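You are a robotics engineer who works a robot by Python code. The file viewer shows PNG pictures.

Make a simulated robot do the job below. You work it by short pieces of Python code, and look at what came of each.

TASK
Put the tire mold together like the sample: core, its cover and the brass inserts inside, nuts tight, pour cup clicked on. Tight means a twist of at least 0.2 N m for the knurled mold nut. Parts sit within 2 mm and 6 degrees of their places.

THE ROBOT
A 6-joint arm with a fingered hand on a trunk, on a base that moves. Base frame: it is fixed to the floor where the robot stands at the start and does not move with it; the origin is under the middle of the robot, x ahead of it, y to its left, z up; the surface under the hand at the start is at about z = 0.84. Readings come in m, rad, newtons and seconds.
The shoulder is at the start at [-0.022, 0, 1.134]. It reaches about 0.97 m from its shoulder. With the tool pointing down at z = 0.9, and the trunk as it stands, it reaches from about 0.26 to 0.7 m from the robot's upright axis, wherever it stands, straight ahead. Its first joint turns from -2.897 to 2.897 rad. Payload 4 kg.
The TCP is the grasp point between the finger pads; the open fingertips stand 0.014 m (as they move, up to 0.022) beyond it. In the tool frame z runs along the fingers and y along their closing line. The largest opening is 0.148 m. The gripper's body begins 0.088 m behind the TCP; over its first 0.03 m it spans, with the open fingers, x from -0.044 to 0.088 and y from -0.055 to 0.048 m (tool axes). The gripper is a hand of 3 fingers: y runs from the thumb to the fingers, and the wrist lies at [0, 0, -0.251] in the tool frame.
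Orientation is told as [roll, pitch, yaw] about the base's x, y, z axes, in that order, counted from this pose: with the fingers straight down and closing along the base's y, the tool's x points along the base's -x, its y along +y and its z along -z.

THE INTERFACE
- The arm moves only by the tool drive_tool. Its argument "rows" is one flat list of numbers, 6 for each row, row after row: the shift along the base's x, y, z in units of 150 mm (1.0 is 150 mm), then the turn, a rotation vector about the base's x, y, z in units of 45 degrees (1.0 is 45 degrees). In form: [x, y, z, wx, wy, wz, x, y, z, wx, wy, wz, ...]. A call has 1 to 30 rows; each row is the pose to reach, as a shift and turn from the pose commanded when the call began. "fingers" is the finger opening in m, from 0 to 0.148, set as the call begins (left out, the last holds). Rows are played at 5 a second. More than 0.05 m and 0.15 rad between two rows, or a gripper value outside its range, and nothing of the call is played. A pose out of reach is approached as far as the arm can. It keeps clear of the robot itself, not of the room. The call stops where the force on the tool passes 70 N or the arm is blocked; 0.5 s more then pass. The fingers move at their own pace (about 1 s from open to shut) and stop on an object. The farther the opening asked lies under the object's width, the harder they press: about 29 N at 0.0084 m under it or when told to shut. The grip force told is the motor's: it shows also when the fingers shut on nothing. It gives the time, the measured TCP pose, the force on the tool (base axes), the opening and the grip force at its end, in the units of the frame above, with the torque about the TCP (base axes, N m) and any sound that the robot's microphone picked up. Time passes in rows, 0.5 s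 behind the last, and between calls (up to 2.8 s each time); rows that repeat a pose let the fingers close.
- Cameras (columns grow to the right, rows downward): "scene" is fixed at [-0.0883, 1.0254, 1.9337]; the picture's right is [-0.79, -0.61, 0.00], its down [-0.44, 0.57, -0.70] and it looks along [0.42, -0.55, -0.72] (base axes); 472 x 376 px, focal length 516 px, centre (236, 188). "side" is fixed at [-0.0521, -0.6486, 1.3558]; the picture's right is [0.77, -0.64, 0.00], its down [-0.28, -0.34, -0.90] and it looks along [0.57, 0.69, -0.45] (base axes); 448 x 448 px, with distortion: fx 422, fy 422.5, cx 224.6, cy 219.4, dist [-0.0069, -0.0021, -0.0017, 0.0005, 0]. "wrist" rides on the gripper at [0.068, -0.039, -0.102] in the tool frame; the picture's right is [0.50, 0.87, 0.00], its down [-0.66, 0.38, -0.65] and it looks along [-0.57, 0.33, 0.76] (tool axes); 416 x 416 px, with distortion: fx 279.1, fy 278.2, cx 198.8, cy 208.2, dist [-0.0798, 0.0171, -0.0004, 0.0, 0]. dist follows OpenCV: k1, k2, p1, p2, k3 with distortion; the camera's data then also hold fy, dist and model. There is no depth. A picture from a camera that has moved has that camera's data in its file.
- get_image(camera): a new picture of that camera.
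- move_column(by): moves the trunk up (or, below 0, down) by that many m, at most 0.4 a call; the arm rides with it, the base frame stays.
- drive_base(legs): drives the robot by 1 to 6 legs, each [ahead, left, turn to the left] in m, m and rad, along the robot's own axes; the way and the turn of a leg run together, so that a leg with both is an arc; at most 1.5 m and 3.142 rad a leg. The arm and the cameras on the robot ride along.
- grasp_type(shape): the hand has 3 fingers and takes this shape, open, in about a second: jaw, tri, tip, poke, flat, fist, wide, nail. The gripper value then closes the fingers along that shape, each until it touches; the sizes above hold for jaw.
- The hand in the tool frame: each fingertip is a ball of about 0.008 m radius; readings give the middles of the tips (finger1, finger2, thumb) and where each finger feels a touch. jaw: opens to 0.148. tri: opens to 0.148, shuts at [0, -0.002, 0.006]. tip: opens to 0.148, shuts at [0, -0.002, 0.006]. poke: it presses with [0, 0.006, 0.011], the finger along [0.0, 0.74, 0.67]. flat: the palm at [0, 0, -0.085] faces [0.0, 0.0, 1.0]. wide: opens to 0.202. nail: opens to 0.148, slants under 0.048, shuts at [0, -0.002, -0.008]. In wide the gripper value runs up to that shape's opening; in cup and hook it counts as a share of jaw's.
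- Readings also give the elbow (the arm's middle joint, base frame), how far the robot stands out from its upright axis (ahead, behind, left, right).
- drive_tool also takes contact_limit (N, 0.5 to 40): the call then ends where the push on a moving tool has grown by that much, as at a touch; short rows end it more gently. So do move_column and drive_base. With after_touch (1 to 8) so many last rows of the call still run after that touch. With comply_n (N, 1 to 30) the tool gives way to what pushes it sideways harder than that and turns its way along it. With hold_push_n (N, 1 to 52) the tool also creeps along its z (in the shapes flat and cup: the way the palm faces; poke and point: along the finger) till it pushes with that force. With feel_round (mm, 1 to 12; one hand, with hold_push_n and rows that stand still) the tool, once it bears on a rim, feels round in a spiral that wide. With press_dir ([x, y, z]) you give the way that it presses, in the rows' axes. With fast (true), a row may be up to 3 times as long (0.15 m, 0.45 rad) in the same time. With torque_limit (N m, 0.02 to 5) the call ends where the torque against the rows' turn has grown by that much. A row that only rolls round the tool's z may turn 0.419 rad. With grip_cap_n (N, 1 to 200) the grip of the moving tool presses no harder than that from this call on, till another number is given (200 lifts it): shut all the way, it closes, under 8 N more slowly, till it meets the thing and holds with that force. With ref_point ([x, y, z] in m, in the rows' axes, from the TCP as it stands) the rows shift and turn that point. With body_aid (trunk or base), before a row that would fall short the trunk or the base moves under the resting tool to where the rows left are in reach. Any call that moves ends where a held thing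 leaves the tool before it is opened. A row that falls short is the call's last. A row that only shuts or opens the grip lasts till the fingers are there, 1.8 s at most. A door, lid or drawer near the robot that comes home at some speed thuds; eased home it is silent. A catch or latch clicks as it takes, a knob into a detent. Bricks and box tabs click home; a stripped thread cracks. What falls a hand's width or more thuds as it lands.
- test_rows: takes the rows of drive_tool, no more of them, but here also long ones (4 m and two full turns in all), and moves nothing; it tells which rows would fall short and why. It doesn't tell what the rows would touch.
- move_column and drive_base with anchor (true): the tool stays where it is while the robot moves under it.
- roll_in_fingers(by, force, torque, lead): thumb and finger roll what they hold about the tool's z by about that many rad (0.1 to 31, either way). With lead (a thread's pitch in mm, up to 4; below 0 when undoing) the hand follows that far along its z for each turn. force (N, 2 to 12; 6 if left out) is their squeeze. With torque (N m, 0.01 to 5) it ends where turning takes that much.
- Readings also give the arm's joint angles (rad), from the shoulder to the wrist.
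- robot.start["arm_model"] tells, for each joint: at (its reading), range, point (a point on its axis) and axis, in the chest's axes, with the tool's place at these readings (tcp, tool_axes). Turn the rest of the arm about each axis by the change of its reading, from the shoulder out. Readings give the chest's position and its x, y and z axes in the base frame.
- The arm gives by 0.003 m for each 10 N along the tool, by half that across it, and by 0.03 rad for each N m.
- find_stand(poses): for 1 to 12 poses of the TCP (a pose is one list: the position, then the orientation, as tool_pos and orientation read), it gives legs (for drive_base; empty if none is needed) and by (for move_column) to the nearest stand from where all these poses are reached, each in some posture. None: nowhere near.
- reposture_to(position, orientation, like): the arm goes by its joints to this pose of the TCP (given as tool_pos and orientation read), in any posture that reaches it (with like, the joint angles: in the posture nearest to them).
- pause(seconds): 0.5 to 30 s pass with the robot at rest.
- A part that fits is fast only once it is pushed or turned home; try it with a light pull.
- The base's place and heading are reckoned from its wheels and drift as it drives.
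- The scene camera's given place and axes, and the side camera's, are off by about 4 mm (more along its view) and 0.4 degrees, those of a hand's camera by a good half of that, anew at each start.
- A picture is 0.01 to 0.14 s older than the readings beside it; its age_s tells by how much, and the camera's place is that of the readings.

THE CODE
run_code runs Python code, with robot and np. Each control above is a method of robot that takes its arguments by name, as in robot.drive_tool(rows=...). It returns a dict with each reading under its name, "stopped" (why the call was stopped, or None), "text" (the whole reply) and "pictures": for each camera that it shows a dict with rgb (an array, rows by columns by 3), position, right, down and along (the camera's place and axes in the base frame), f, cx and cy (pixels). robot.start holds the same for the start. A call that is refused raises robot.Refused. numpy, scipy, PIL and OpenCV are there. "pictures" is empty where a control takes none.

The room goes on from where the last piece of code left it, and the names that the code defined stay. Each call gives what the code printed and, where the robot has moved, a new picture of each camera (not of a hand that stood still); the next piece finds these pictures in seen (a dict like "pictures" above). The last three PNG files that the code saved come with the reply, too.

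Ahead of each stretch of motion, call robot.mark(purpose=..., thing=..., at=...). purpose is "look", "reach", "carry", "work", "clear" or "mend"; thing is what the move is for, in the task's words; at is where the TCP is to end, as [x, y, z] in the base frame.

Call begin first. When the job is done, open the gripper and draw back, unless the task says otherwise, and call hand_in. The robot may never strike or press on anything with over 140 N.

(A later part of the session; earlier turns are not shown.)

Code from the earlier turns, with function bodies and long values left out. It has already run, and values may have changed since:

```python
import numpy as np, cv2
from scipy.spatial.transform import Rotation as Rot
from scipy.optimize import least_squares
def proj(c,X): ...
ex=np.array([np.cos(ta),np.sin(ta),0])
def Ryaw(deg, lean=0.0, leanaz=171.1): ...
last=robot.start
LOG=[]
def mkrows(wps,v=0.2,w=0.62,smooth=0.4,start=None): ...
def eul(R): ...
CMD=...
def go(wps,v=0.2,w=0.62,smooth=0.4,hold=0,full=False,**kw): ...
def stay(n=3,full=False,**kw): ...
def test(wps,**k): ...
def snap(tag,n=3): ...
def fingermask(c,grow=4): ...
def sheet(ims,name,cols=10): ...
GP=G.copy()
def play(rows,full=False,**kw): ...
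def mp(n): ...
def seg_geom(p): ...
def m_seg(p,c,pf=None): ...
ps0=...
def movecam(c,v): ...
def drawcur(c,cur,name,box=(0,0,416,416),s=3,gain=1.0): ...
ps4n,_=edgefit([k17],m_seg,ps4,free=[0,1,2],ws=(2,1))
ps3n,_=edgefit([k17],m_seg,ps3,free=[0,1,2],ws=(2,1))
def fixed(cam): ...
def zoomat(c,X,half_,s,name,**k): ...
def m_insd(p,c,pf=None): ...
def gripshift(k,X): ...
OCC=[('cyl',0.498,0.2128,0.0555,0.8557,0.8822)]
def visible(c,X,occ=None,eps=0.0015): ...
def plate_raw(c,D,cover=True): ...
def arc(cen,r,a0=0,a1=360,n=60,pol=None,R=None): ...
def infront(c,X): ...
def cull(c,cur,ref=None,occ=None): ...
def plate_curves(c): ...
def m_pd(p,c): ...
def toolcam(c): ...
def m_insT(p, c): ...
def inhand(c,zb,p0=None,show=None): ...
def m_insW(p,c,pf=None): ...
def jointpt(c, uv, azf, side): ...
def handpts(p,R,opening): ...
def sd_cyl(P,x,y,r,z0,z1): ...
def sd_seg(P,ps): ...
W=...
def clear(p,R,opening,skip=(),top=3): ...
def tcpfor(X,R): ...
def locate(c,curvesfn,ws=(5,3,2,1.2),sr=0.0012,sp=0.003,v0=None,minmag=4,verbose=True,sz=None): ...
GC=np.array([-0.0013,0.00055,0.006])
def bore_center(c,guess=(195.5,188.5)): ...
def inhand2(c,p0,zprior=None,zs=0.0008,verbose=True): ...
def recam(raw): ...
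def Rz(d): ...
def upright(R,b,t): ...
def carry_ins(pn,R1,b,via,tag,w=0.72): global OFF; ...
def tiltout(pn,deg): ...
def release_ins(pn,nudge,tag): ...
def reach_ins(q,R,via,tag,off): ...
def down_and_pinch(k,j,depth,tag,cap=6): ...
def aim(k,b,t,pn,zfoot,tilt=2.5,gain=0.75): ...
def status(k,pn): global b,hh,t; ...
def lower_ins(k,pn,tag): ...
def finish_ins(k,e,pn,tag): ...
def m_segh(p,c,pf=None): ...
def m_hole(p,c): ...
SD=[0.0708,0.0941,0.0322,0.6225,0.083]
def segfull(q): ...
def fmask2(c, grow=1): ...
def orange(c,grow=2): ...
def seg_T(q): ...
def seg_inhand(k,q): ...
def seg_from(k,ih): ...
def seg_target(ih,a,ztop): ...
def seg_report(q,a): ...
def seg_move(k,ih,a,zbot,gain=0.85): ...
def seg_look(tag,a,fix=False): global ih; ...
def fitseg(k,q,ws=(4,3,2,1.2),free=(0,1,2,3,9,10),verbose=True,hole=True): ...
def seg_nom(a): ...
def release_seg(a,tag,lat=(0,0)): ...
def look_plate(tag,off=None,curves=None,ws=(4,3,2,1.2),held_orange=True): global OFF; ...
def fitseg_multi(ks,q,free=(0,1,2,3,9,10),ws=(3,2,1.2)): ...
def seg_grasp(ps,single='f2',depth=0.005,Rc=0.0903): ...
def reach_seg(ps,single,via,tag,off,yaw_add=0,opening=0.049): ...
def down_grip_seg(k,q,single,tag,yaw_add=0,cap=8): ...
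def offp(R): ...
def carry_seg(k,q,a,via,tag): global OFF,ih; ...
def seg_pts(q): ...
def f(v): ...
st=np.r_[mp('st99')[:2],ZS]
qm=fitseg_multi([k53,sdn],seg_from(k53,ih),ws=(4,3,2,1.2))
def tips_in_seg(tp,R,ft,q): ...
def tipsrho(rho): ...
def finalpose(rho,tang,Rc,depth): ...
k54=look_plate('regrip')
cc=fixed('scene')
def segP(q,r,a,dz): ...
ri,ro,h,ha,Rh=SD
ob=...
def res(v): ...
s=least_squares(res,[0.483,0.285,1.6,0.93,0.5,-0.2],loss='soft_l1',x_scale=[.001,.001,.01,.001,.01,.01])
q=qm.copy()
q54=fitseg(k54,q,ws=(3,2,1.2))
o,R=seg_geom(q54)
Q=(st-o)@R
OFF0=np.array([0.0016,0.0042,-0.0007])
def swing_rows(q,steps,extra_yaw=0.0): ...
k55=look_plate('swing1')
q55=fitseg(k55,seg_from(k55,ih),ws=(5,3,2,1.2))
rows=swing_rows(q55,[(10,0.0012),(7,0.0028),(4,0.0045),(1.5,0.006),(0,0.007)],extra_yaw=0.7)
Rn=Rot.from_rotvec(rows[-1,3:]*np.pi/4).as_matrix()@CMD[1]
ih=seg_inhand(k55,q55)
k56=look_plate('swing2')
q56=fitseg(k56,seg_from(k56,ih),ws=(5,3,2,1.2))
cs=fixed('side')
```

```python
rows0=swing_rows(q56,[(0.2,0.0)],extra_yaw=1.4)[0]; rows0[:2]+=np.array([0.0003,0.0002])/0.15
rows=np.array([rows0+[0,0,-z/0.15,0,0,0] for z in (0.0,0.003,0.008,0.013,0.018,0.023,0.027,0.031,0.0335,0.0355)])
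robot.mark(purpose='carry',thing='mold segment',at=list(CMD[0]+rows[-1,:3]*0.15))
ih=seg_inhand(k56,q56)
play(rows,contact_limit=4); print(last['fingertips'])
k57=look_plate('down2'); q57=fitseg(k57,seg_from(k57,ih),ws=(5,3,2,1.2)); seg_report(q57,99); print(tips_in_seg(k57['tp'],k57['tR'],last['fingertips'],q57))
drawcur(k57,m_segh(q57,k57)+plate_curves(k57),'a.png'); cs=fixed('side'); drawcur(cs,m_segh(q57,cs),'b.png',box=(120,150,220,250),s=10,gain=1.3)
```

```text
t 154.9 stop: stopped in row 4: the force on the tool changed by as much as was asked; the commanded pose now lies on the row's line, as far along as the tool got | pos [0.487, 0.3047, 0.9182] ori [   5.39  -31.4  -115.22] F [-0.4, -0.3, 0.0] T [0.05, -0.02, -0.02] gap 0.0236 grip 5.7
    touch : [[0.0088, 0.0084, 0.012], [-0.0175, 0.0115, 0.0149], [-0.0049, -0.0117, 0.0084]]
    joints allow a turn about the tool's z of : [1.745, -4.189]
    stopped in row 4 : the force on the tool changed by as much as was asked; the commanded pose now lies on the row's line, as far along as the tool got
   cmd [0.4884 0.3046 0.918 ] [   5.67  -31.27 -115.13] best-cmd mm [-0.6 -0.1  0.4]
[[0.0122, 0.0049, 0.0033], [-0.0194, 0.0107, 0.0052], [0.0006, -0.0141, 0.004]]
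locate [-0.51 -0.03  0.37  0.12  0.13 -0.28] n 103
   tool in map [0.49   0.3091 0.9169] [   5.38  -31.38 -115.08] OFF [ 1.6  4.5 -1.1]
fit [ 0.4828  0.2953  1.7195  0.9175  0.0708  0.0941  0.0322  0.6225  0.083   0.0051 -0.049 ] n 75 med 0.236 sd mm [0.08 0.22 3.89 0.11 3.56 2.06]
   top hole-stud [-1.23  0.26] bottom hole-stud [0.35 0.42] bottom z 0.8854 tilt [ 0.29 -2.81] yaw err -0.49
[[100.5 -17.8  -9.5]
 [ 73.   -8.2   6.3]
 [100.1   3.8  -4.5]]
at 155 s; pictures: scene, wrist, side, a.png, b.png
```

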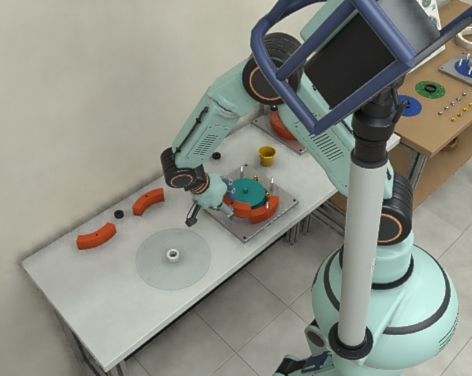

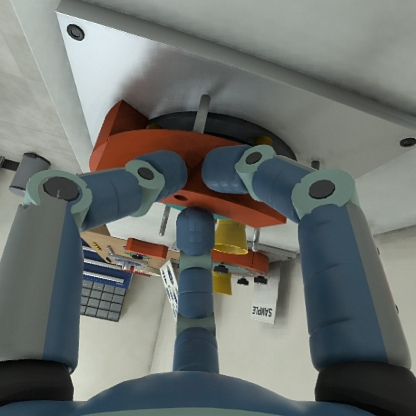

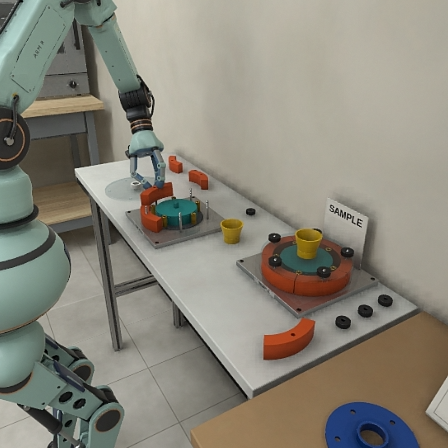

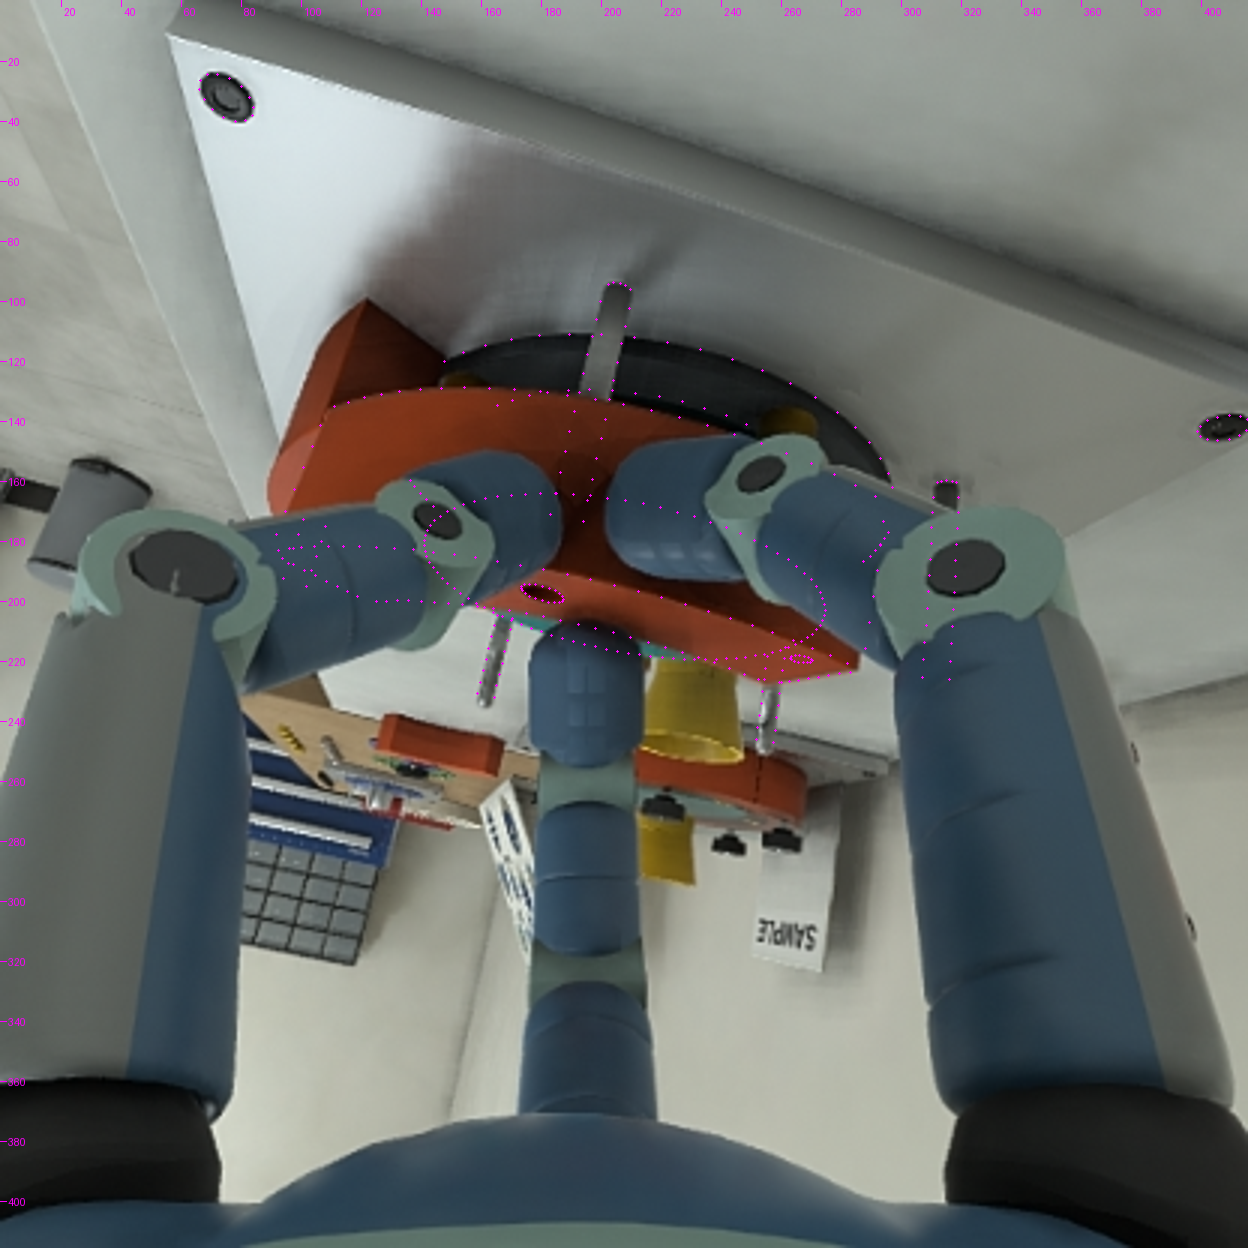

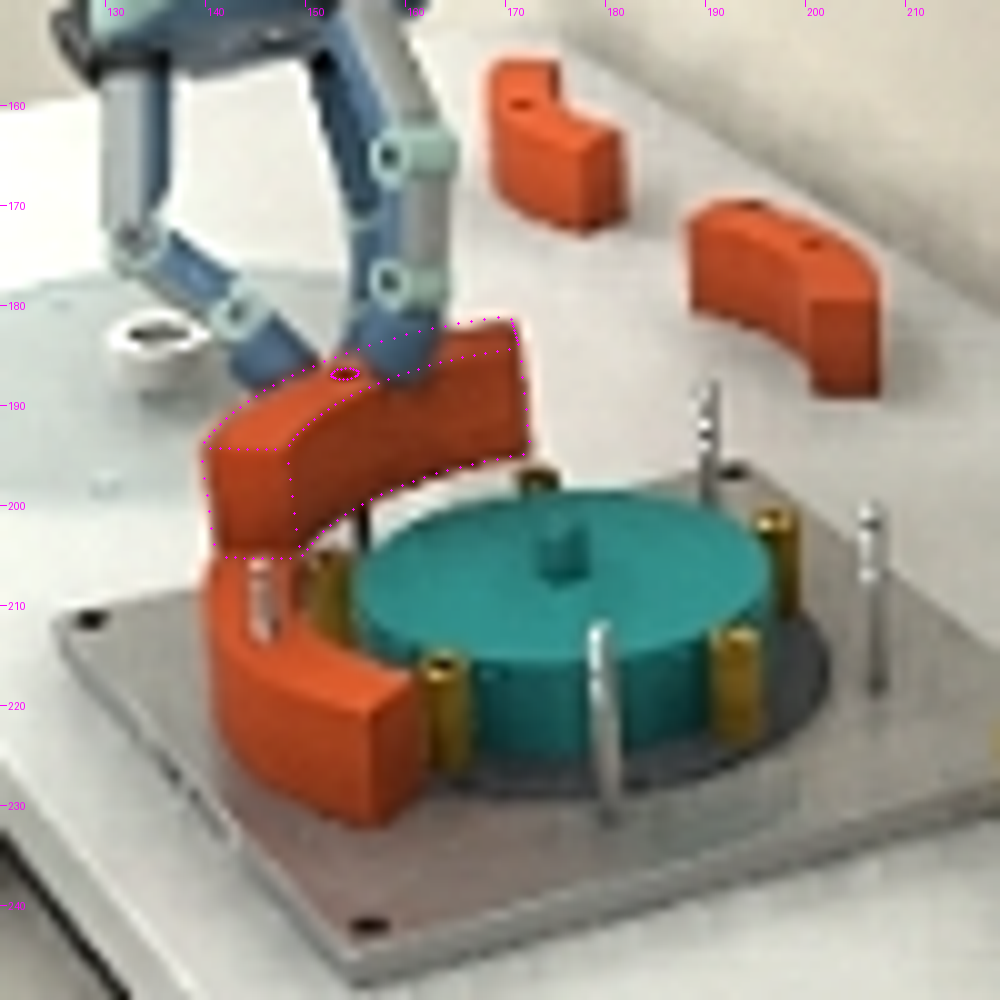

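```python
print({k:v for k,v in W.items() if k.startswith('in') or k.startswith('co')})
C0=np.array([GP[0],GP[1]]); print(GP)
for nm,q in (('q56',q56),('q57',q57)):
    for a in (ha,-ha):
        for r in (ri,ro):
            P=segP(q,r,a,-h); d=P[:2]-C0; print(nm,round(a,2),r,'R',round(np.linalg.norm(d)*1000,2),'az',round(np.rad2deg(np.arctan2(d[1],d[0])),2),'z',round(P[2],4))
ims=[]
for k in (k55,k56,k57):
    u,v=proj(k,mp('pin63') if 0 else np.r_[W['in63'][1][:2] if np.ndim(W['in63'][1]) else W['in63'][1:3],0.86])[0]
    ims.append(drawcur(k,[],None,box=(u-35,v-30,u+35,v+30),s=9,gain=2.0))
sheet(ims,'a.png',3)
```

```text
{'core': ('cyl', 0.4975, 0.2128, 0.055, 0.85, 0.8829), 'in135': ('cyl', np.float64(0.4524526733146592), np.float64(0.25771445554018513), 0.006, 0.85, 0.8842), 'in63': ('cyl', np.float64(0.5255947037034524), np.float64(0.2693140894439968), 0.006, 0.85, 0.8842), 'in207': ('cyl', np.float64(0.44088245033229156), np.float64(0.18456776691905963), 0.006, 0.85, 0.8842), 'in279': ('cyl', np.float64(0.5068736896605663), np.float64(0.15096026109051056), 0.006, 0.85, 0.8842), 'in351': ('cyl', np.float64(0.5592287415075367), np.float64(0.20333636883248257), 0.006, 0.85, 0.8842)}
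[0.497  0.2132 0.0002 0.0829 0.9059 0.063  0.8668 0.139  0.8527 0.8698]
q56 0.62 0.0708 R 72.66 az 134.62 z 0.8873
q56 0.62 0.0941 R 95.94 az 134.24 z 0.8868
q56 -0.62 0.0708 R 69.5 az 63.66 z 0.8878
q56 -0.62 0.0941 R 92.79 az 63.16 z 0.8875
q57 0.62 0.0708 R 71.18 az 134.22 z 0.8834
q57 0.62 0.0941 R 94.47 az 134.2 z 0.8827
q57 -0.62 0.0708 R 70.83 az 63.22 z 0.8874
q57 -0.62 0.0941 R 94.13 az 63.14 z 0.8881
at 155 s; pictures: a.png
```

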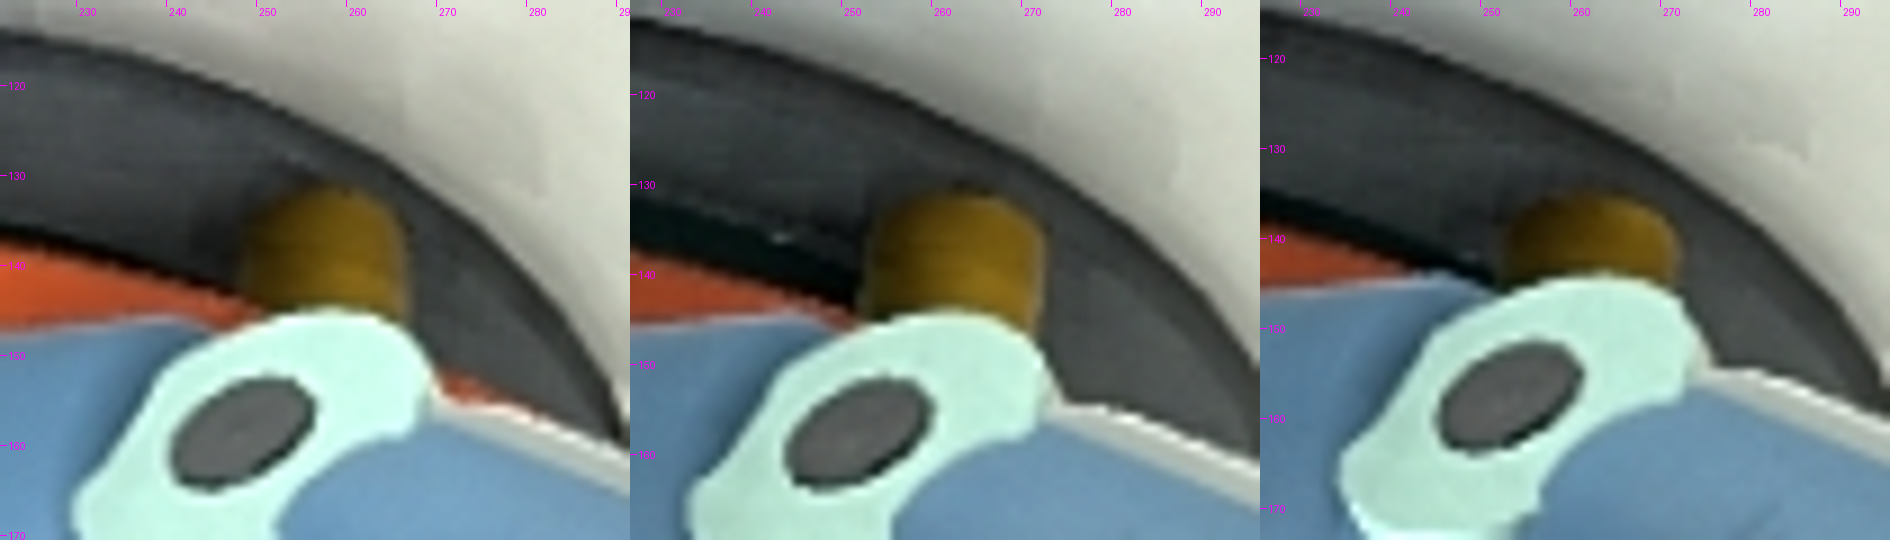

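```python
rows0=swing_rows(q57,[(0.6,0.0)],extra_yaw=0.6)[0]; rows0[:2]+=np.array([-0.0001,0.0008])/0.15
rows=np.array([rows0*f+[0,0,-z/0.15,0,0,0] for f,z in ((0.7,0.0005),(1,0.002),(1,0.005),(1,0.009),(1,0.014),(1,0.019),(1,0.024),(1,0.028),(1,0.031),(1,0.0335))])
ih=seg_inhand(k57,q57)
play(rows,contact_limit=4); print(last['fingertips'])
k58=look_plate('down3'); q58=fitseg(k58,seg_from(k58,ih),ws=(5,3,2,1.2)); seg_report(q58,99); print(tips_in_seg(k58['tp'],k58['tR'],last['fingertips'],q58))
drawcur(k58,m_segh(q58,k58)+plate_curves(k58),'a.png'); cs=fixed('side'); drawcur(cs,m_segh(q58,cs),'b.png',box=(120,150,220,250),s=10,gain=1.3)
```

```text
t 157.4 stop: None | pos [0.4878, 0.3062, 0.8861] ori [   3.78  -32.49 -113.45] F [0.0, 0.3, 3.0] T [-0.02, -0.01, -0.01] gap 0.0236 grip 6.7
    touch : [[0.0075, 0.0079, 0.0115], [-0.0179, 0.0105, 0.0121], [-0.0052, -0.0111, 0.0102]]
    joints allow a turn about the tool's z of : [1.745, -4.189]
   cmd [0.4894 0.3056 0.8842] [   3.41  -32.4  -113.34] best-cmd mm [-1.3  0.4  1.6]
[[0.011, 0.0046, 0.0028], [-0.0194, 0.0107, 0.0052], [0.0007, -0.0133, 0.0032]]
locate [-1.35 -0.22  0.64  0.65 -0.01  1.75] n 101
   tool in map [0.4896 0.3099 0.8838] [   3.66  -32.44 -113.16] OFF [ 0.2  4.3 -0.4]
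fit [ 0.4829  0.2958  1.7267  0.8854  0.0708  0.0941  0.0322  0.6225  0.083   0.0054 -0.0083] n 65 med 0.242 sd mm [0.11 0.37 5.4  0.16 3.59 2.12]
   top hole-stud [-1.09  0.76] bottom hole-stud [-0.82  0.94] bottom z 0.8532 tilt [ 0.31 -0.48] yaw err -0.08
[[100.2 -16.9  -9.2]
 [ 73.3  -8.1   5.6]
 [100.3   3.3  -4.8]]
at 157 s; pictures: scene, wrist, side, a.png, b.png
```

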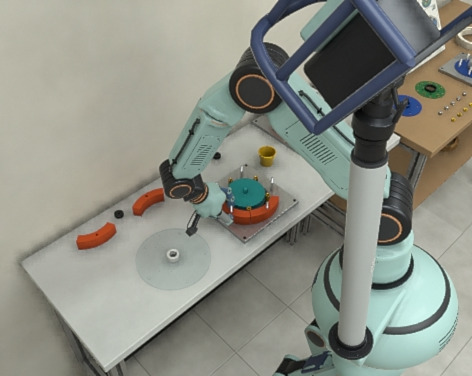

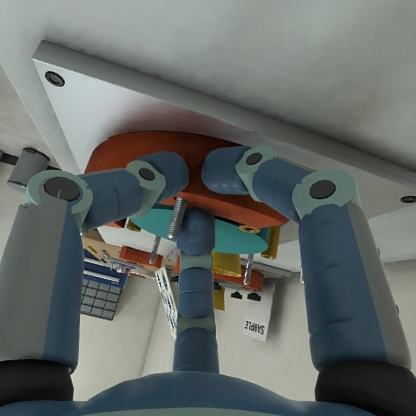

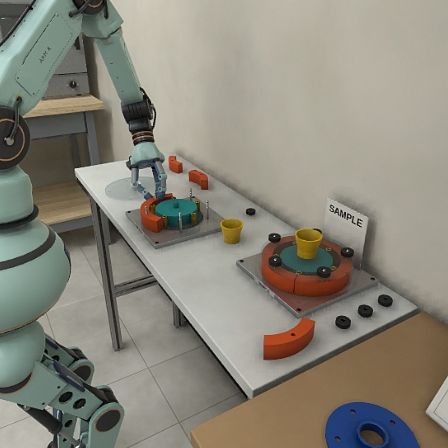

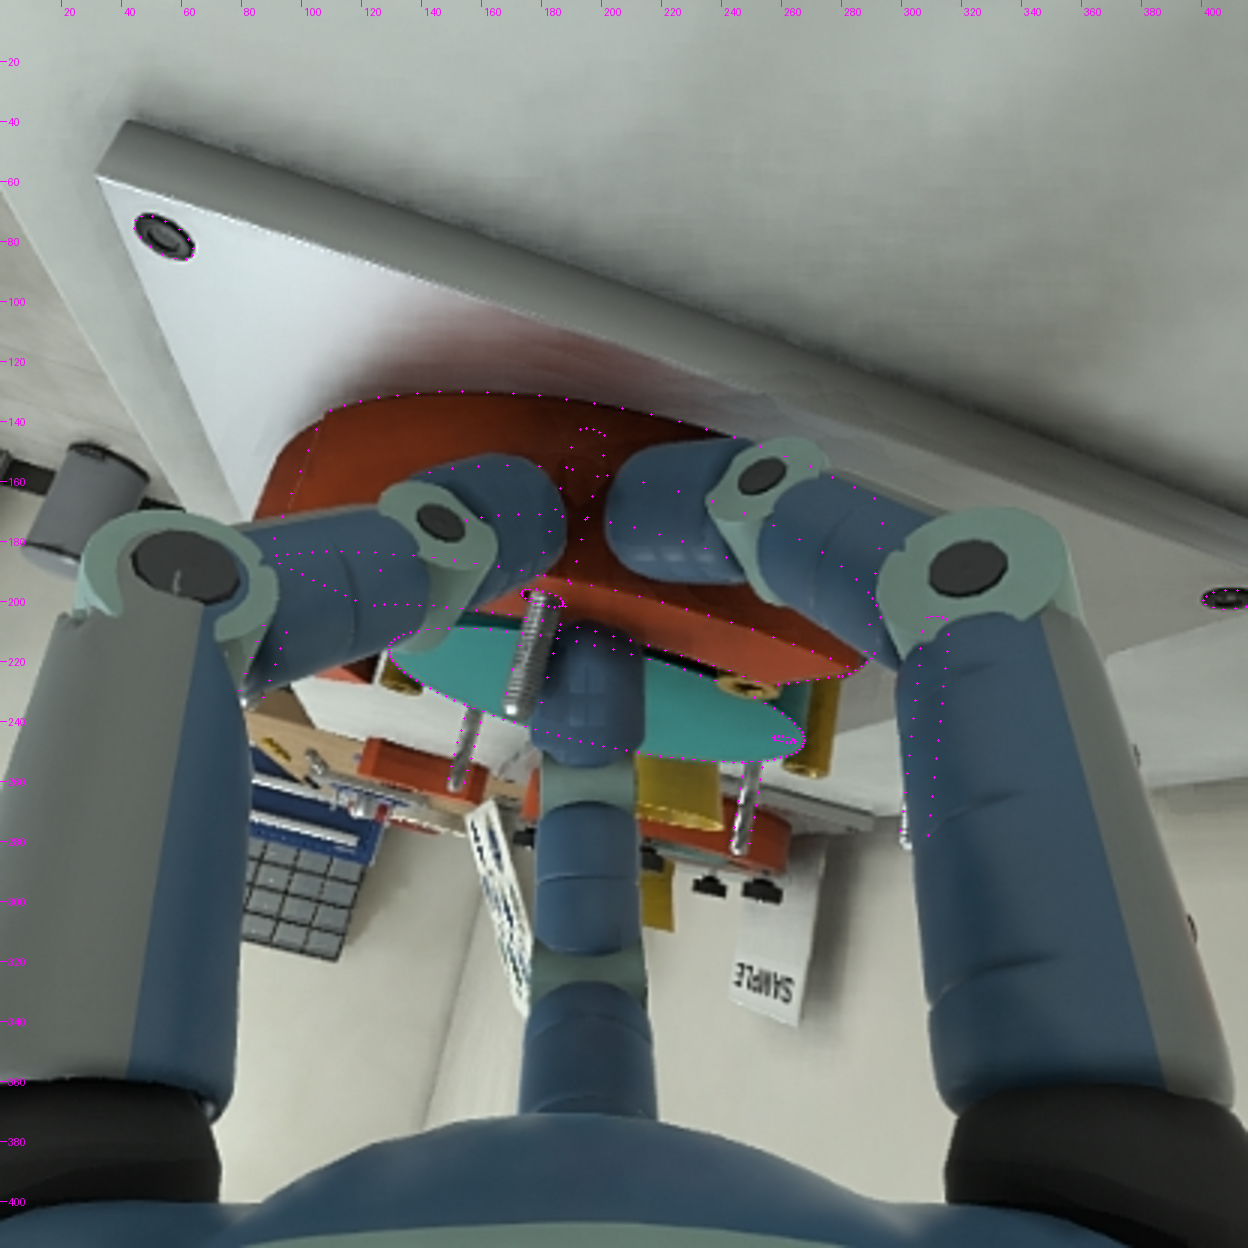

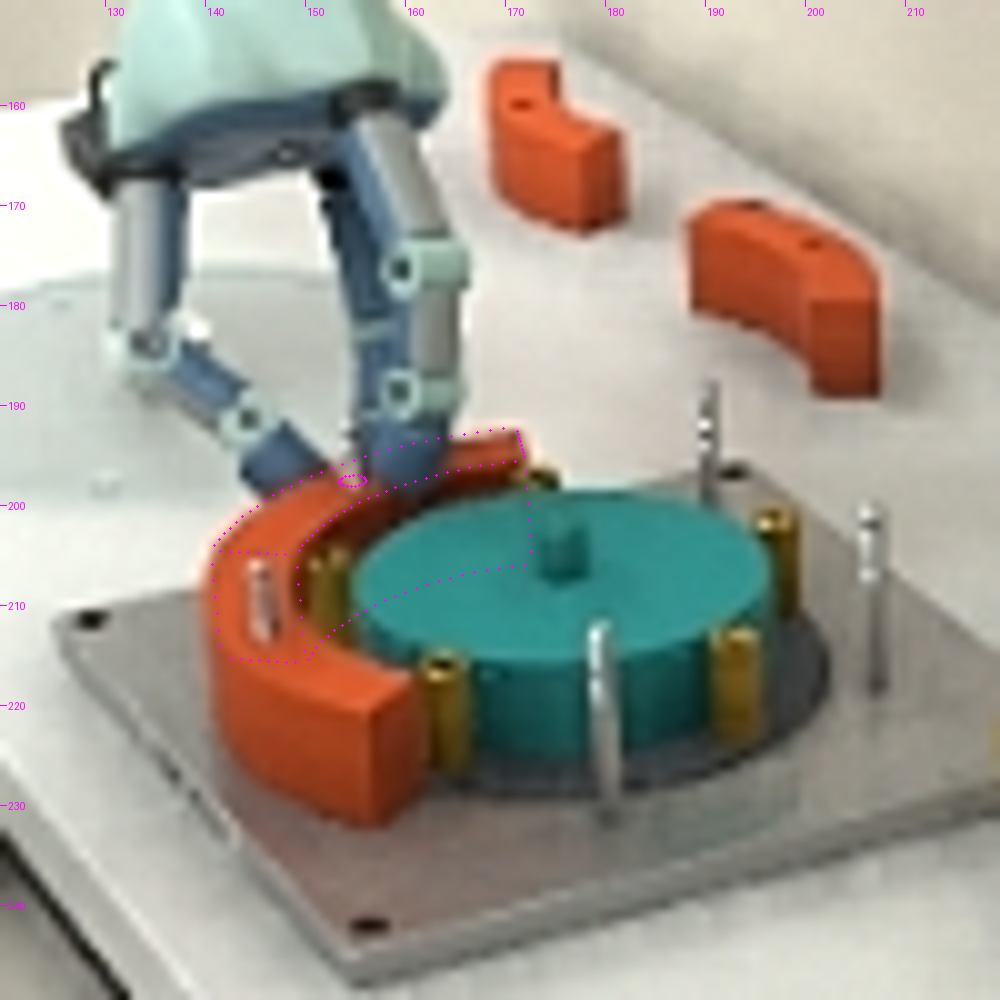

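```python
for r in LOG[-32:]:
    f=np.array(r['fingertips']); print(r['time'],np.round(r['tool_pos'],3),'rho',np.round(np.hypot(f[:,0],f[:,1])*1000,1),'z',np.round(f[:,2]*1000,1),'grip',r['grip_force'],'F',r['ft_force'])
print(ps4n,ps3n,ps0); print(W.keys())
```

```text
88.3 [0.613 0.024 0.875] rho [30.6 30.8 31.6] z [5.4 5.6 5.6] grip 0.1 F [0.3, 0.7, 0.5]
90.1 [0.613 0.024 0.875] rho [14.2 23.5 17.2] z [3.1 6.4 3.8] grip 14.1 F [0.2, -0.3, -0.1]
93.9 [0.405 0.22  0.943] rho [17.2 23.8 17.2] z [3.9 6.  3.8] grip 8.1 F [-0.1, -0.1, -0.7]
95.2 [0.406 0.22  0.94 ] rho [17.2 23.8 17.9] z [3.9 6.  3.4] grip 7.5 F [0.6, 0.4, -1.2]
98.3 [0.404 0.22  0.891] rho [17.2 23.8 17.9] z [3.9 6.  3.4] grip 7.8 F [-0.1, 0.4, -0.6]
100.0 [0.405 0.219 0.885] rho [17.2 24.6 17.9] z [3.9 4.9 3.4] grip 7.9 F [-0.3, -0.5, 1.5]
102.4 [0.404 0.221 0.935] rho [28.3 27.6 27.7] z [6.1 5.7 5.7] grip 0.1 F [-0.2, 0.5, 0.4]
105.4 [0.672 0.051 0.898] rho [18.3 17.6 18.2] z [6.2 5.6 6.2] grip 0.0 F [-0.8, 0.3, -0.7]
106.9 [0.673 0.055 0.873] rho [18.3 17.6 18.2] z [6.2 5.6 6.2] grip 0.0 F [0.9, 0.1, 0.0]
108.0 [0.671 0.055 0.874] rho [12.6 11.3 12.1] z [6.  5.7 5.9] grip 3.3 F [-0.4, -0.2, -0.2]
111.0 [0.504 0.145 0.922] rho [12.4 11.3 12.1] z [6.1 5.7 5.9] grip 5.4 F [0.3, 0.2, 0.2]
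112.4 [0.505 0.145 0.905] rho [11.5 12.3 12.1] z [6.1 5.8 5.9] grip 6.0 F [-0.3, 0.8, -1.3]
113.8 [0.506 0.145 0.895] rho [12.2 12.3 12.1] z [6.4 6.  5.9] grip 5.2 F [0.4, -0.3, -0.3]
115.2 [0.506 0.145 0.896] rho [16.3 15.1 17.3] z [6.5 5.6 5.9] grip 0.0 F [-0.5, -0.1, 0.2]
119.8 [ 0.67 -0.01  0.9 ] rho [17.9 18.3 17.6] z [6.5 6.2 5.8] grip 0.0 F [-0.2, 0.0, 0.0]
121.2 [ 0.666 -0.01   0.872] rho [17.9 18.3 17.6] z [6.5 6.2 5.8] grip 0.1 F [0.2, 0.5, -0.8]
123.0 [ 0.669 -0.01   0.873] rho [12.9 12.4 11.1] z [5.4 5.9 5.4] grip 6.1 F [-1.2, -0.9, 0.3]
126.8 [0.558 0.201 0.921] rho [12.3 12.4  9.8] z [6.1 5.9 6.2] grip 6.2 F [0.5, 1.1, -1.1]
128.6 [0.558 0.2   0.902] rho [12.4 12.4  9.8] z [6.5 5.9 6.2] grip 5.8 F [0.2, -0.5, -0.6]
130.2 [0.556 0.198 0.898] rho [10.9 12.2  9.8] z [5.  6.5 6.2] grip 6.2 F [-0.4, -1.2, 0.5]
131.5 [0.558 0.198 0.898] rho [16.  16.2 15.8] z [5.8 6.7 5.5] grip 0.1 F [-0.3, -0.3, 0.8]
135.9 [0.684 0.228 0.904] rho [32.7 32.1 32.2] z [6.4 6.4 6.1] grip 0.0 F [0.4, -0.5, -0.1]
137.5 [0.686 0.226 0.875] rho [32.7 32.1 32.2] z [6.4 6.4 6.1] grip 0.0 F [-0.7, -1.0, 0.0]
139.6 [0.686 0.226 0.875] rho [16.7 23.5 17. ] z [4.2 5.6 5. ] grip 7.4 F [0.7, -0.7, 0.1]
143.8 [0.479 0.298 0.948] rho [14.3 23.1 13.6] z [3.8 5.8 4.3] grip 7.5 F [-0.6, 0.6, 9.6]
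145.6 [0.48  0.287 0.948] rho [14.3 23.3 12.6] z [3.8 6.2 3. ] grip 7.9 F [-0.7, 0.3, 8.0]
148.2 [0.482 0.289 0.938] rho [25.2 26.9 24.5] z [5.5 6.2 6.5] grip 0.0 F [0.7, -1.9, 1.9]
150.4 [0.482 0.289 0.938] rho [10.3 23.7 11.1] z [2.  5.6 2.6] grip 11.3 F [0.2, -1.1, 3.8]
152.2 [0.487 0.3   0.932] rho [11.3 23.7 13. ] z [1.6 5.6 3.2] grip 5.7 F [0.6, 3.4, 1.7]
153.7 [0.489 0.305 0.92 ] rho [13.3 22.5 13.7] z [3.4 5.5 3.1] grip 4.6 F [0.9, 0.9, 0.4]
154.9 [0.487 0.305 0.918] rho [13.1 22.2 14.1] z [3.3 5.2 4. ] grip 5.7 F [-0.4, -0.3, 0.0]
157.4 [0.488 0.306 0.886] rho [11.9 22.2 13.3] z [2.8 5.2 3.2] grip 6.7 F [0.0, 0.3, 3.0]
[0.7184 0.5692 2.807  0.873  0.071  0.0942 0.0323 0.623  0.083 ] [ 0.7117  0.3897 -0.1469  0.8738  0.071   0.0942  0.0323  0.623   0.083 ] [ 0.3784 -0.3081 -1.7098  0.872   0.071   0.0942  0.0323  0.623   0.083 ]
dict_keys(['seg0', 'seg3', 'seg4', 'cup', 'core', 'knob', 'nutD', 'nutE', 'sample', 'sampcup', 'st27', 'st99', 'st171', 'st243', 'st315', 'in135', 'in63', 'in207', 'sg171', 'in279', 'in351'])
at 157 s; pictures: none, as the robot has not moved
```

```python
def seg_grasp2(ps,single='f2',lean=20,din=0.0065,Rc=0.089):
    o,R=seg_geom(segfull(ps)); th=np.rad2deg(ps[2]); X=o+R@np.array([Rc,0,0]); X[2]=ps[3]-din-0.0238*np.sin(np.deg2rad(lean))
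    yaw=th+180-{'f2':30,'f1':150,'th':270}[single]; yaw=(yaw+180)%360-180
    return X,Ryaw(yaw,lean,th)
X,R=seg_grasp2(ps4n); print(X,eul(R),clear(X-R@GC,R,0.049,top=5))
print(tips_in_seg(X-R@GC,R,tipsrho(0.0325),segfull(ps4n)).tolist(),tips_in_seg(X-R@GC,R,tipsrho(0.0238),segfull(ps4n)).tolist(),tips_in_seg(X-R@GC,R,tipsrho(0.02),segfull(ps4n)).tolist())
X27,R27=seg_grasp2(seg_nom(27)); print(X27,eul(R27),clear(X27-R27@GC,R27,0.031,top=5))
g=X-R@GC-offp(R); tg=g+[0,0,0.032]
wps=[(CMD[0]+[0,0,0.004],None,0.04),(CMD[0]+[0,0,0.04],None,0.12),(tg-0.008*ex+[0,0,0.025],R),(tg,None,0.05)]
print(test(wps,smooth=0.6,w=0.72),len(mkrows(wps,0.2,0.72,0.6,start=tuple(CMD))))
print(test(wps+[(g,None),(g+[0,0,0.09],None),(X27+[0,0,0.07],R27),(X27,None)]))
```

```text
[0.7127 0.5712 0.8584] [ 10.3141 -17.2294 -50.7372] [(3.2, 'seg4', 'f2'), (3.7, 'table', 'f1'), (55.8, 'wall', 'f2'), (70.6, 'nutE', 'f2'), (96.3, 'seg3', 'th')]
[[108.0, -28.1, -20.2], [58.5, -0.0, -3.5], [108.0, 28.1, -20.2]] [[102.3, -20.6, -18.7], [66.6, 0.0, -6.5], [102.3, 20.6, -18.7]] [[99.9, -17.3, -18.1], [70.2, -0.0, -7.8], [99.9, 17.3, -18.1]]
[0.5762 0.2536 0.8703] [ 10.3141 -17.2294 175.4448] [(0.6, 'core', 'f2'), (3.8, 'st27', 'f2'), (17.2, 'table', 'f1'), (23.5, 'in351', 'f2'), (23.8, 'in63', 'f2')]
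every row is in reach
 17
every row is in reach

at 157 s; pictures: scene, wrist, side
```

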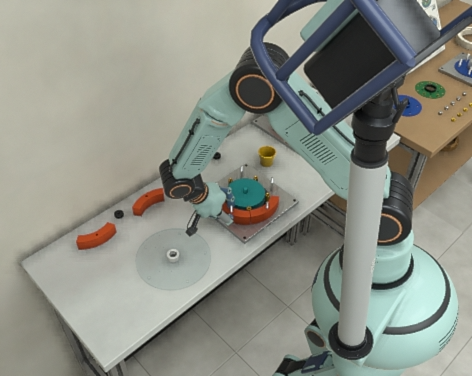

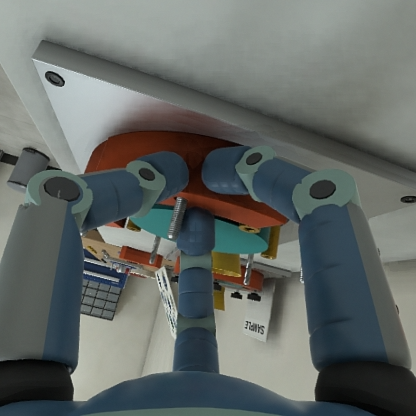

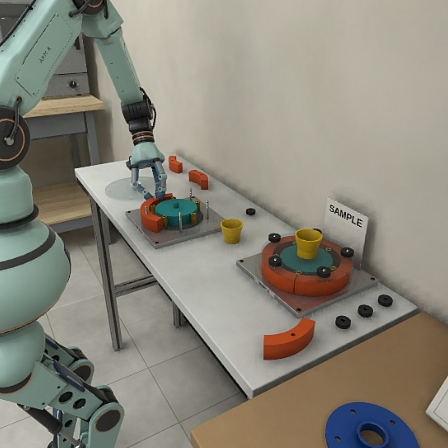

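```python
robot.mark(purpose='clear',thing='mold segment',at=list(CMD[0]+[0,0,0.05]))
rows=np.zeros((5,6)); rows[:,2]=np.array([0.001,0.006,0.02,0.038,0.05])/0.15
play(rows,fingers=0.049)
W['sg99']=('seg',seg_nom(99)); OCC.append(('seg',seg_nom(99)))
k59=look_plate('rel99'); q=fitseg(k59,seg_nom(99),hole=False,ws=(3,2,1.2),free=(0,1,2,3)); seg_report(q,99)
drawcur(k59,m_seg(seg_nom(99),k59),'b.png',box=(40,60,360,300),s=4,gain=1.3)
def reach_seg2(ps,single,lean,via,tag,off=None,opening=0.049,**kw):
    X,R=seg_grasp2(ps,single,lean,**kw); off=offp(R) if off is None else off; g=X-R@GC-off
    print(eul(R),clear(X-R@GC,R,opening,top=4))
    robot.mark(purpose='reach',thing='mold segment',at=list(g)); tg=g+[0,0,0.036]
    go(via+[(tg-0.008*ex+[0,0,0.022],R),(tg,None,0.05)],fingers=opening,smooth=0.6,w=0.72)
    c=snap(tag); c['mask']=fingermask(c,2); k=movecam(c,np.r_[off,0,0,0])
    q=fitseg(k,ps,free=[0,1,2,3],ws=(7,5,3,2,1.2)); drawcur(k,m_segh(q,k),'a.png'); return k,q
k60,q60=reach_seg2(ps4n,'f2',18,[],'hover seg4')
```

```text
t 158.9 stop: None | pos [0.4888, 0.3051, 0.9359] ori [   3.55  -32.26 -113.39] F [-0.1, -0.7, -0.2] T [0.02, 0.0, 0.01] gap 0.048 grip 0.1
    joints allow a turn about the tool's z of : [1.745, -4.189]
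   cmd [0.4894 0.3056 0.9342] [   3.41  -32.4  -113.34] best-cmd mm [-0.2 -0.2  1.4]
locate [ 1.91  0.68 -0.12  0.92  0.16  0.08] n 142
   tool in map [0.4915 0.3106 0.9337] [   3.53  -32.33 -113.18] OFF [ 2.1  5.  -0.5]
fit [0.4825 0.2962 1.7262 0.8862 0.0708 0.0941 0.0322 0.6225 0.083  0.     0.    ] n 79 med 0.168 sd mm [0.12 0.17 2.48 0.15]
   top hole-stud [-1.51  1.07] bottom hole-stud [-1.51  1.07] bottom z 0.854 tilt [0. 0.] yaw err -0.11
[  9.2276 -15.5225 -50.4308] [(3.6, 'seg4', 'f2'), (5.1, 'table', 'f1'), (54.7, 'wall', 'f2'), (70.3, 'nutE', 'f2')]
t 162.1 stop: None | pos [0.7084, 0.5702, 0.9024] ori [  8.82 -15.76 -50.42] F [0.4, 0.4, 0.0] T [0.0, 0.01, -0.04] gap 0.0481 grip 0.1
    joints allow a turn about the tool's z of : [2.793, -3.142]
   cmd [0.7086 0.5676 0.9011] [  9.23 -15.52 -50.43] best-cmd mm [0.  2.  1.5]
fit [0.7176 0.5675 2.8108 0.8728 0.0708 0.0941 0.0322 0.6225 0.083  0.     0.    ] n 87 med 0.194 sd mm [0.14 0.07 1.36 0.14]
at 162 s; pictures: scene, wrist, side, b.png, a.png
```

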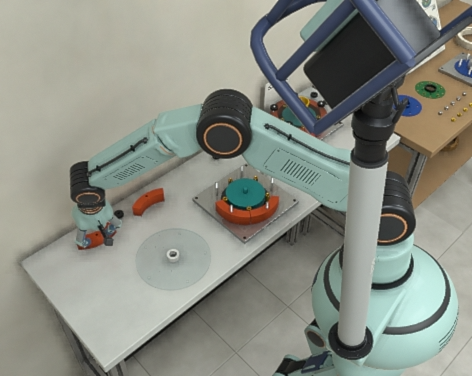

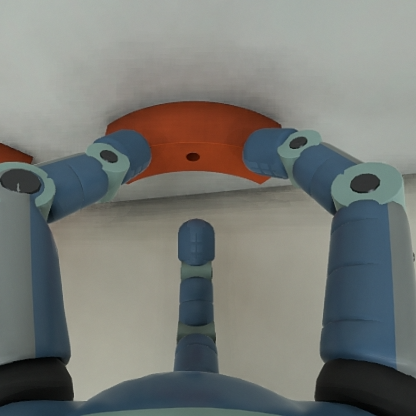

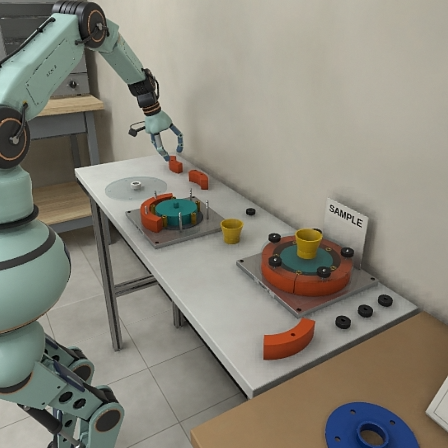

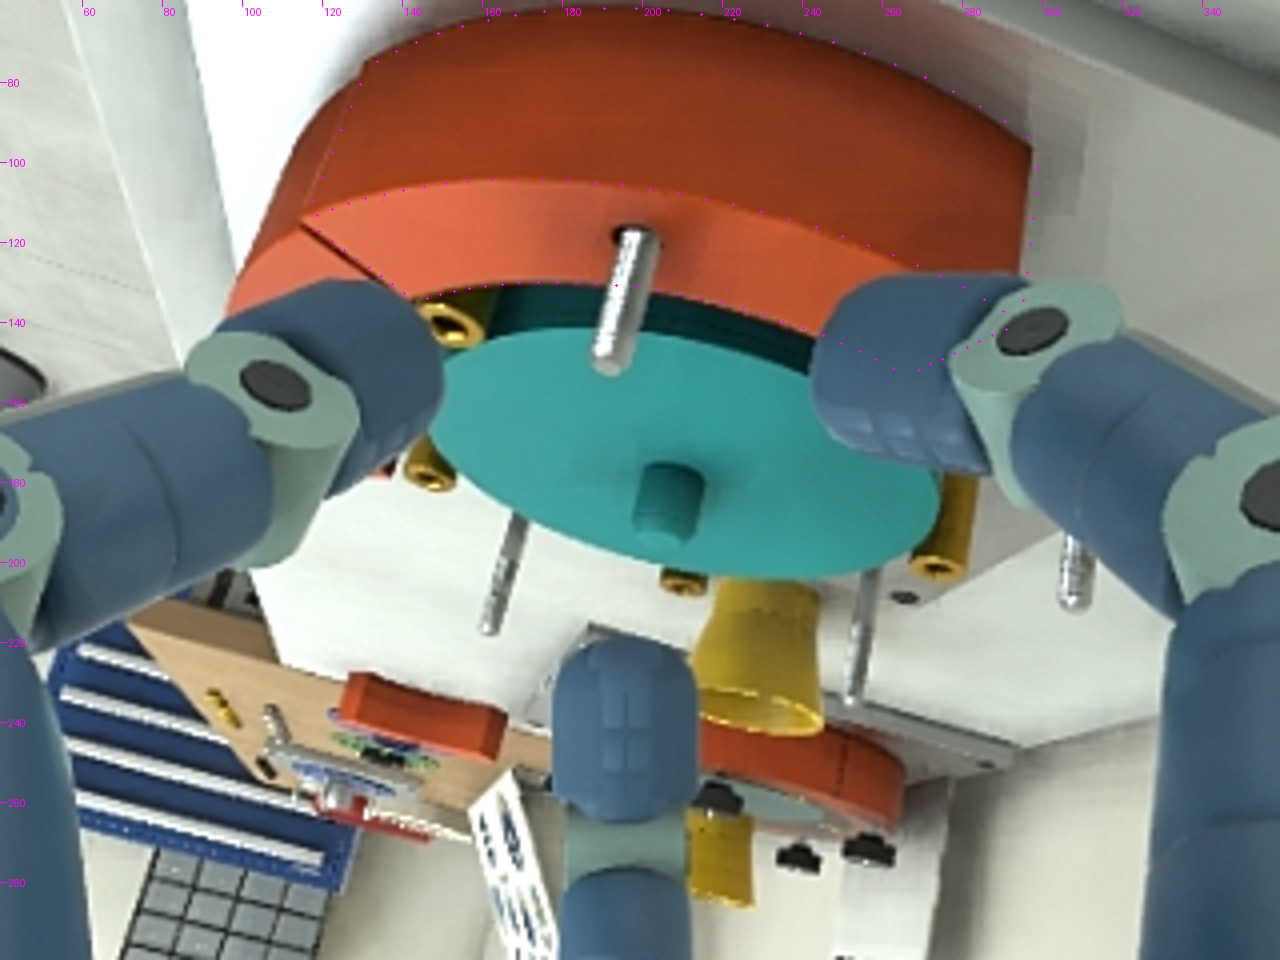

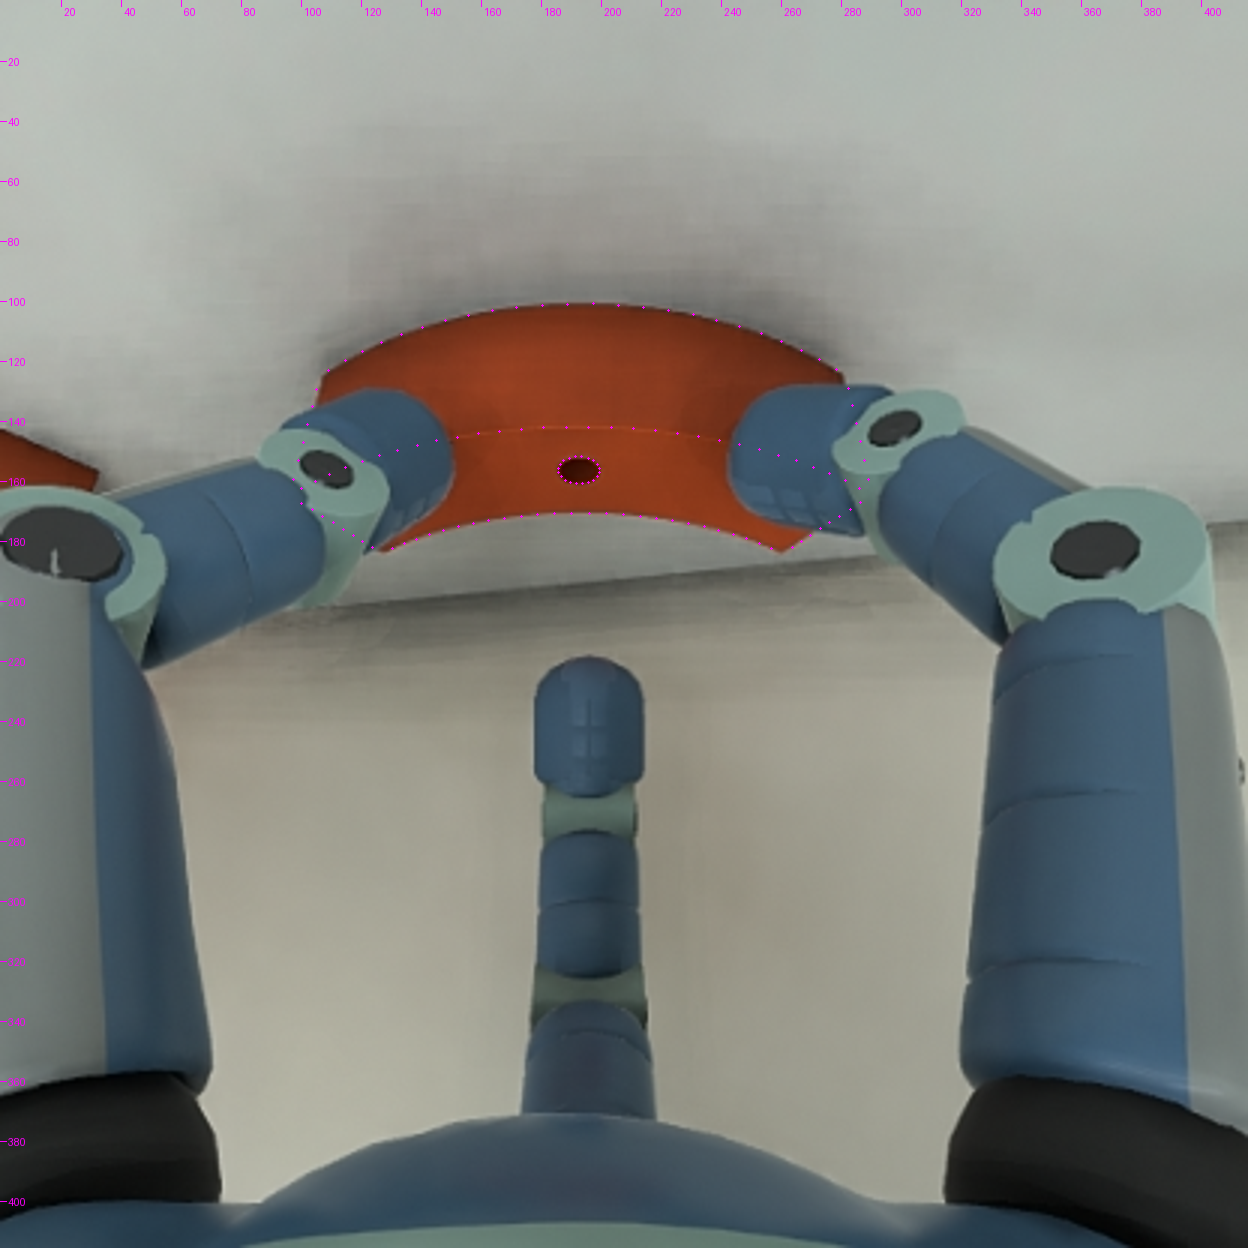

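```python
def down_grip_seg2(k,q,single,lean,tag,cap=10,**kw):
    off=k['tp']-CMD[0]; q=q.copy(); X,Rg=seg_grasp2(q,single,lean,**kw)
    dyaw=np.rad2deg(Rot.from_matrix(Rg@k['tR'].T).as_rotvec()[2]); R=Rz(dyaw)@CMD[1]; d=X-(k['tp']+Rz(dyaw)@k['tR']@GC); print('shift',np.round(d*1000,1),round(dyaw,2))
    assert np.abs(d[:2]).max()<0.008
    go([(CMD[0]+[d[0],d[1],-0.014],R,0.05),(CMD[0]+d,None,0.04)],smooth=0.4)
    stay(5,fingers=0.015,grip_cap_n=cap); print(last['fingertips'])
    c=snap(tag); c['mask']=fingermask(c,2); k2=movecam(c,np.r_[off,0,0,0])
    q2=fitseg(k2,q,free=[0,1,2,3],ws=(6,4,2)); q2=fitseg(k2,q2,ws=(4,3,2,1.2)); print('moved',np.round((q2-q)[[0,1,3]]*1000,1),'yaw/tilt',np.round(np.rad2deg((q2-q)[[2,9,10]]),2))
    print(tips_in_seg(k2['tp'],k2['tR'],last['fingertips'],q2))
    drawcur(k2,m_segh(q2,k2),'a.png',box=(60,90,340,280),s=4,gain=1.3); return k2,q2
k61,q61=down_grip_seg2(k60,q60,'f2',18,'grip seg4',din=0.007)
```

```text
shift [ -0.8  -1.7 -36.7] 0.31
t 163.9 stop: None | pos [0.708, 0.566, 0.8652] ori [  8.88 -15.76 -50.02] F [0.3, 0.1, 0.1] T [-0.01, -0.01, -0.01] gap 0.0481 grip 0.1
    joints allow a turn about the tool's z of : [2.793, -3.142]
   cmd [0.7078 0.5659 0.8644] [  9.23 -15.52 -50.12] best-cmd mm [0.5 0.3 0.9]
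t 165.6 stop: None | pos [0.708, 0.566, 0.865] ori [  8.88 -15.7  -49.9 ] F [-0.1, 0.3, 0.2] T [-0.01, 0.02, -0.01] gap 0.0289 grip 9.8
    mean force : [0.05, 0.2, 0.28]
    touch : [[0.0117, 0.0111, 0.01], [-0.0157, 0.009, 0.0038], [-0.0047, -0.0149, 0.0057]]
    joints allow a turn about the tool's z of : [2.793, -3.142]
   cmd [0.7078 0.5659 0.8644] [  9.23 -15.52 -50.12] best-cmd mm [0.5 0.3 0.8]
[[0.017, 0.0078, 0.0037], [-0.021, 0.011, 0.0059], [0.0001, -0.0197, 0.0058]]
fit [0.7122 0.5716 2.8617 0.8769 0.0708 0.0941 0.0322 0.6225 0.083  0.     0.    ] n 65 med 0.381 sd mm [0.32 0.12 2.87 0.17]
fit [ 0.7165  0.5702  2.7902  0.8743  0.0708  0.0941  0.0322  0.6225  0.083  -0.0361 -0.0697] n 82 med 0.121 sd mm [0.21 0.1  3.7  0.13 2.04 2.66]
moved [-1.1  2.7  1.5] yaw/tilt [-1.18 -2.07 -3.99]
[[100.5 -12.9 -15.7]
 [ 65.3   2.5  -9.9]
 [ 99.4  19.3 -17.8]]
at 166 s; pictures: scene, wrist, side, a.png
```

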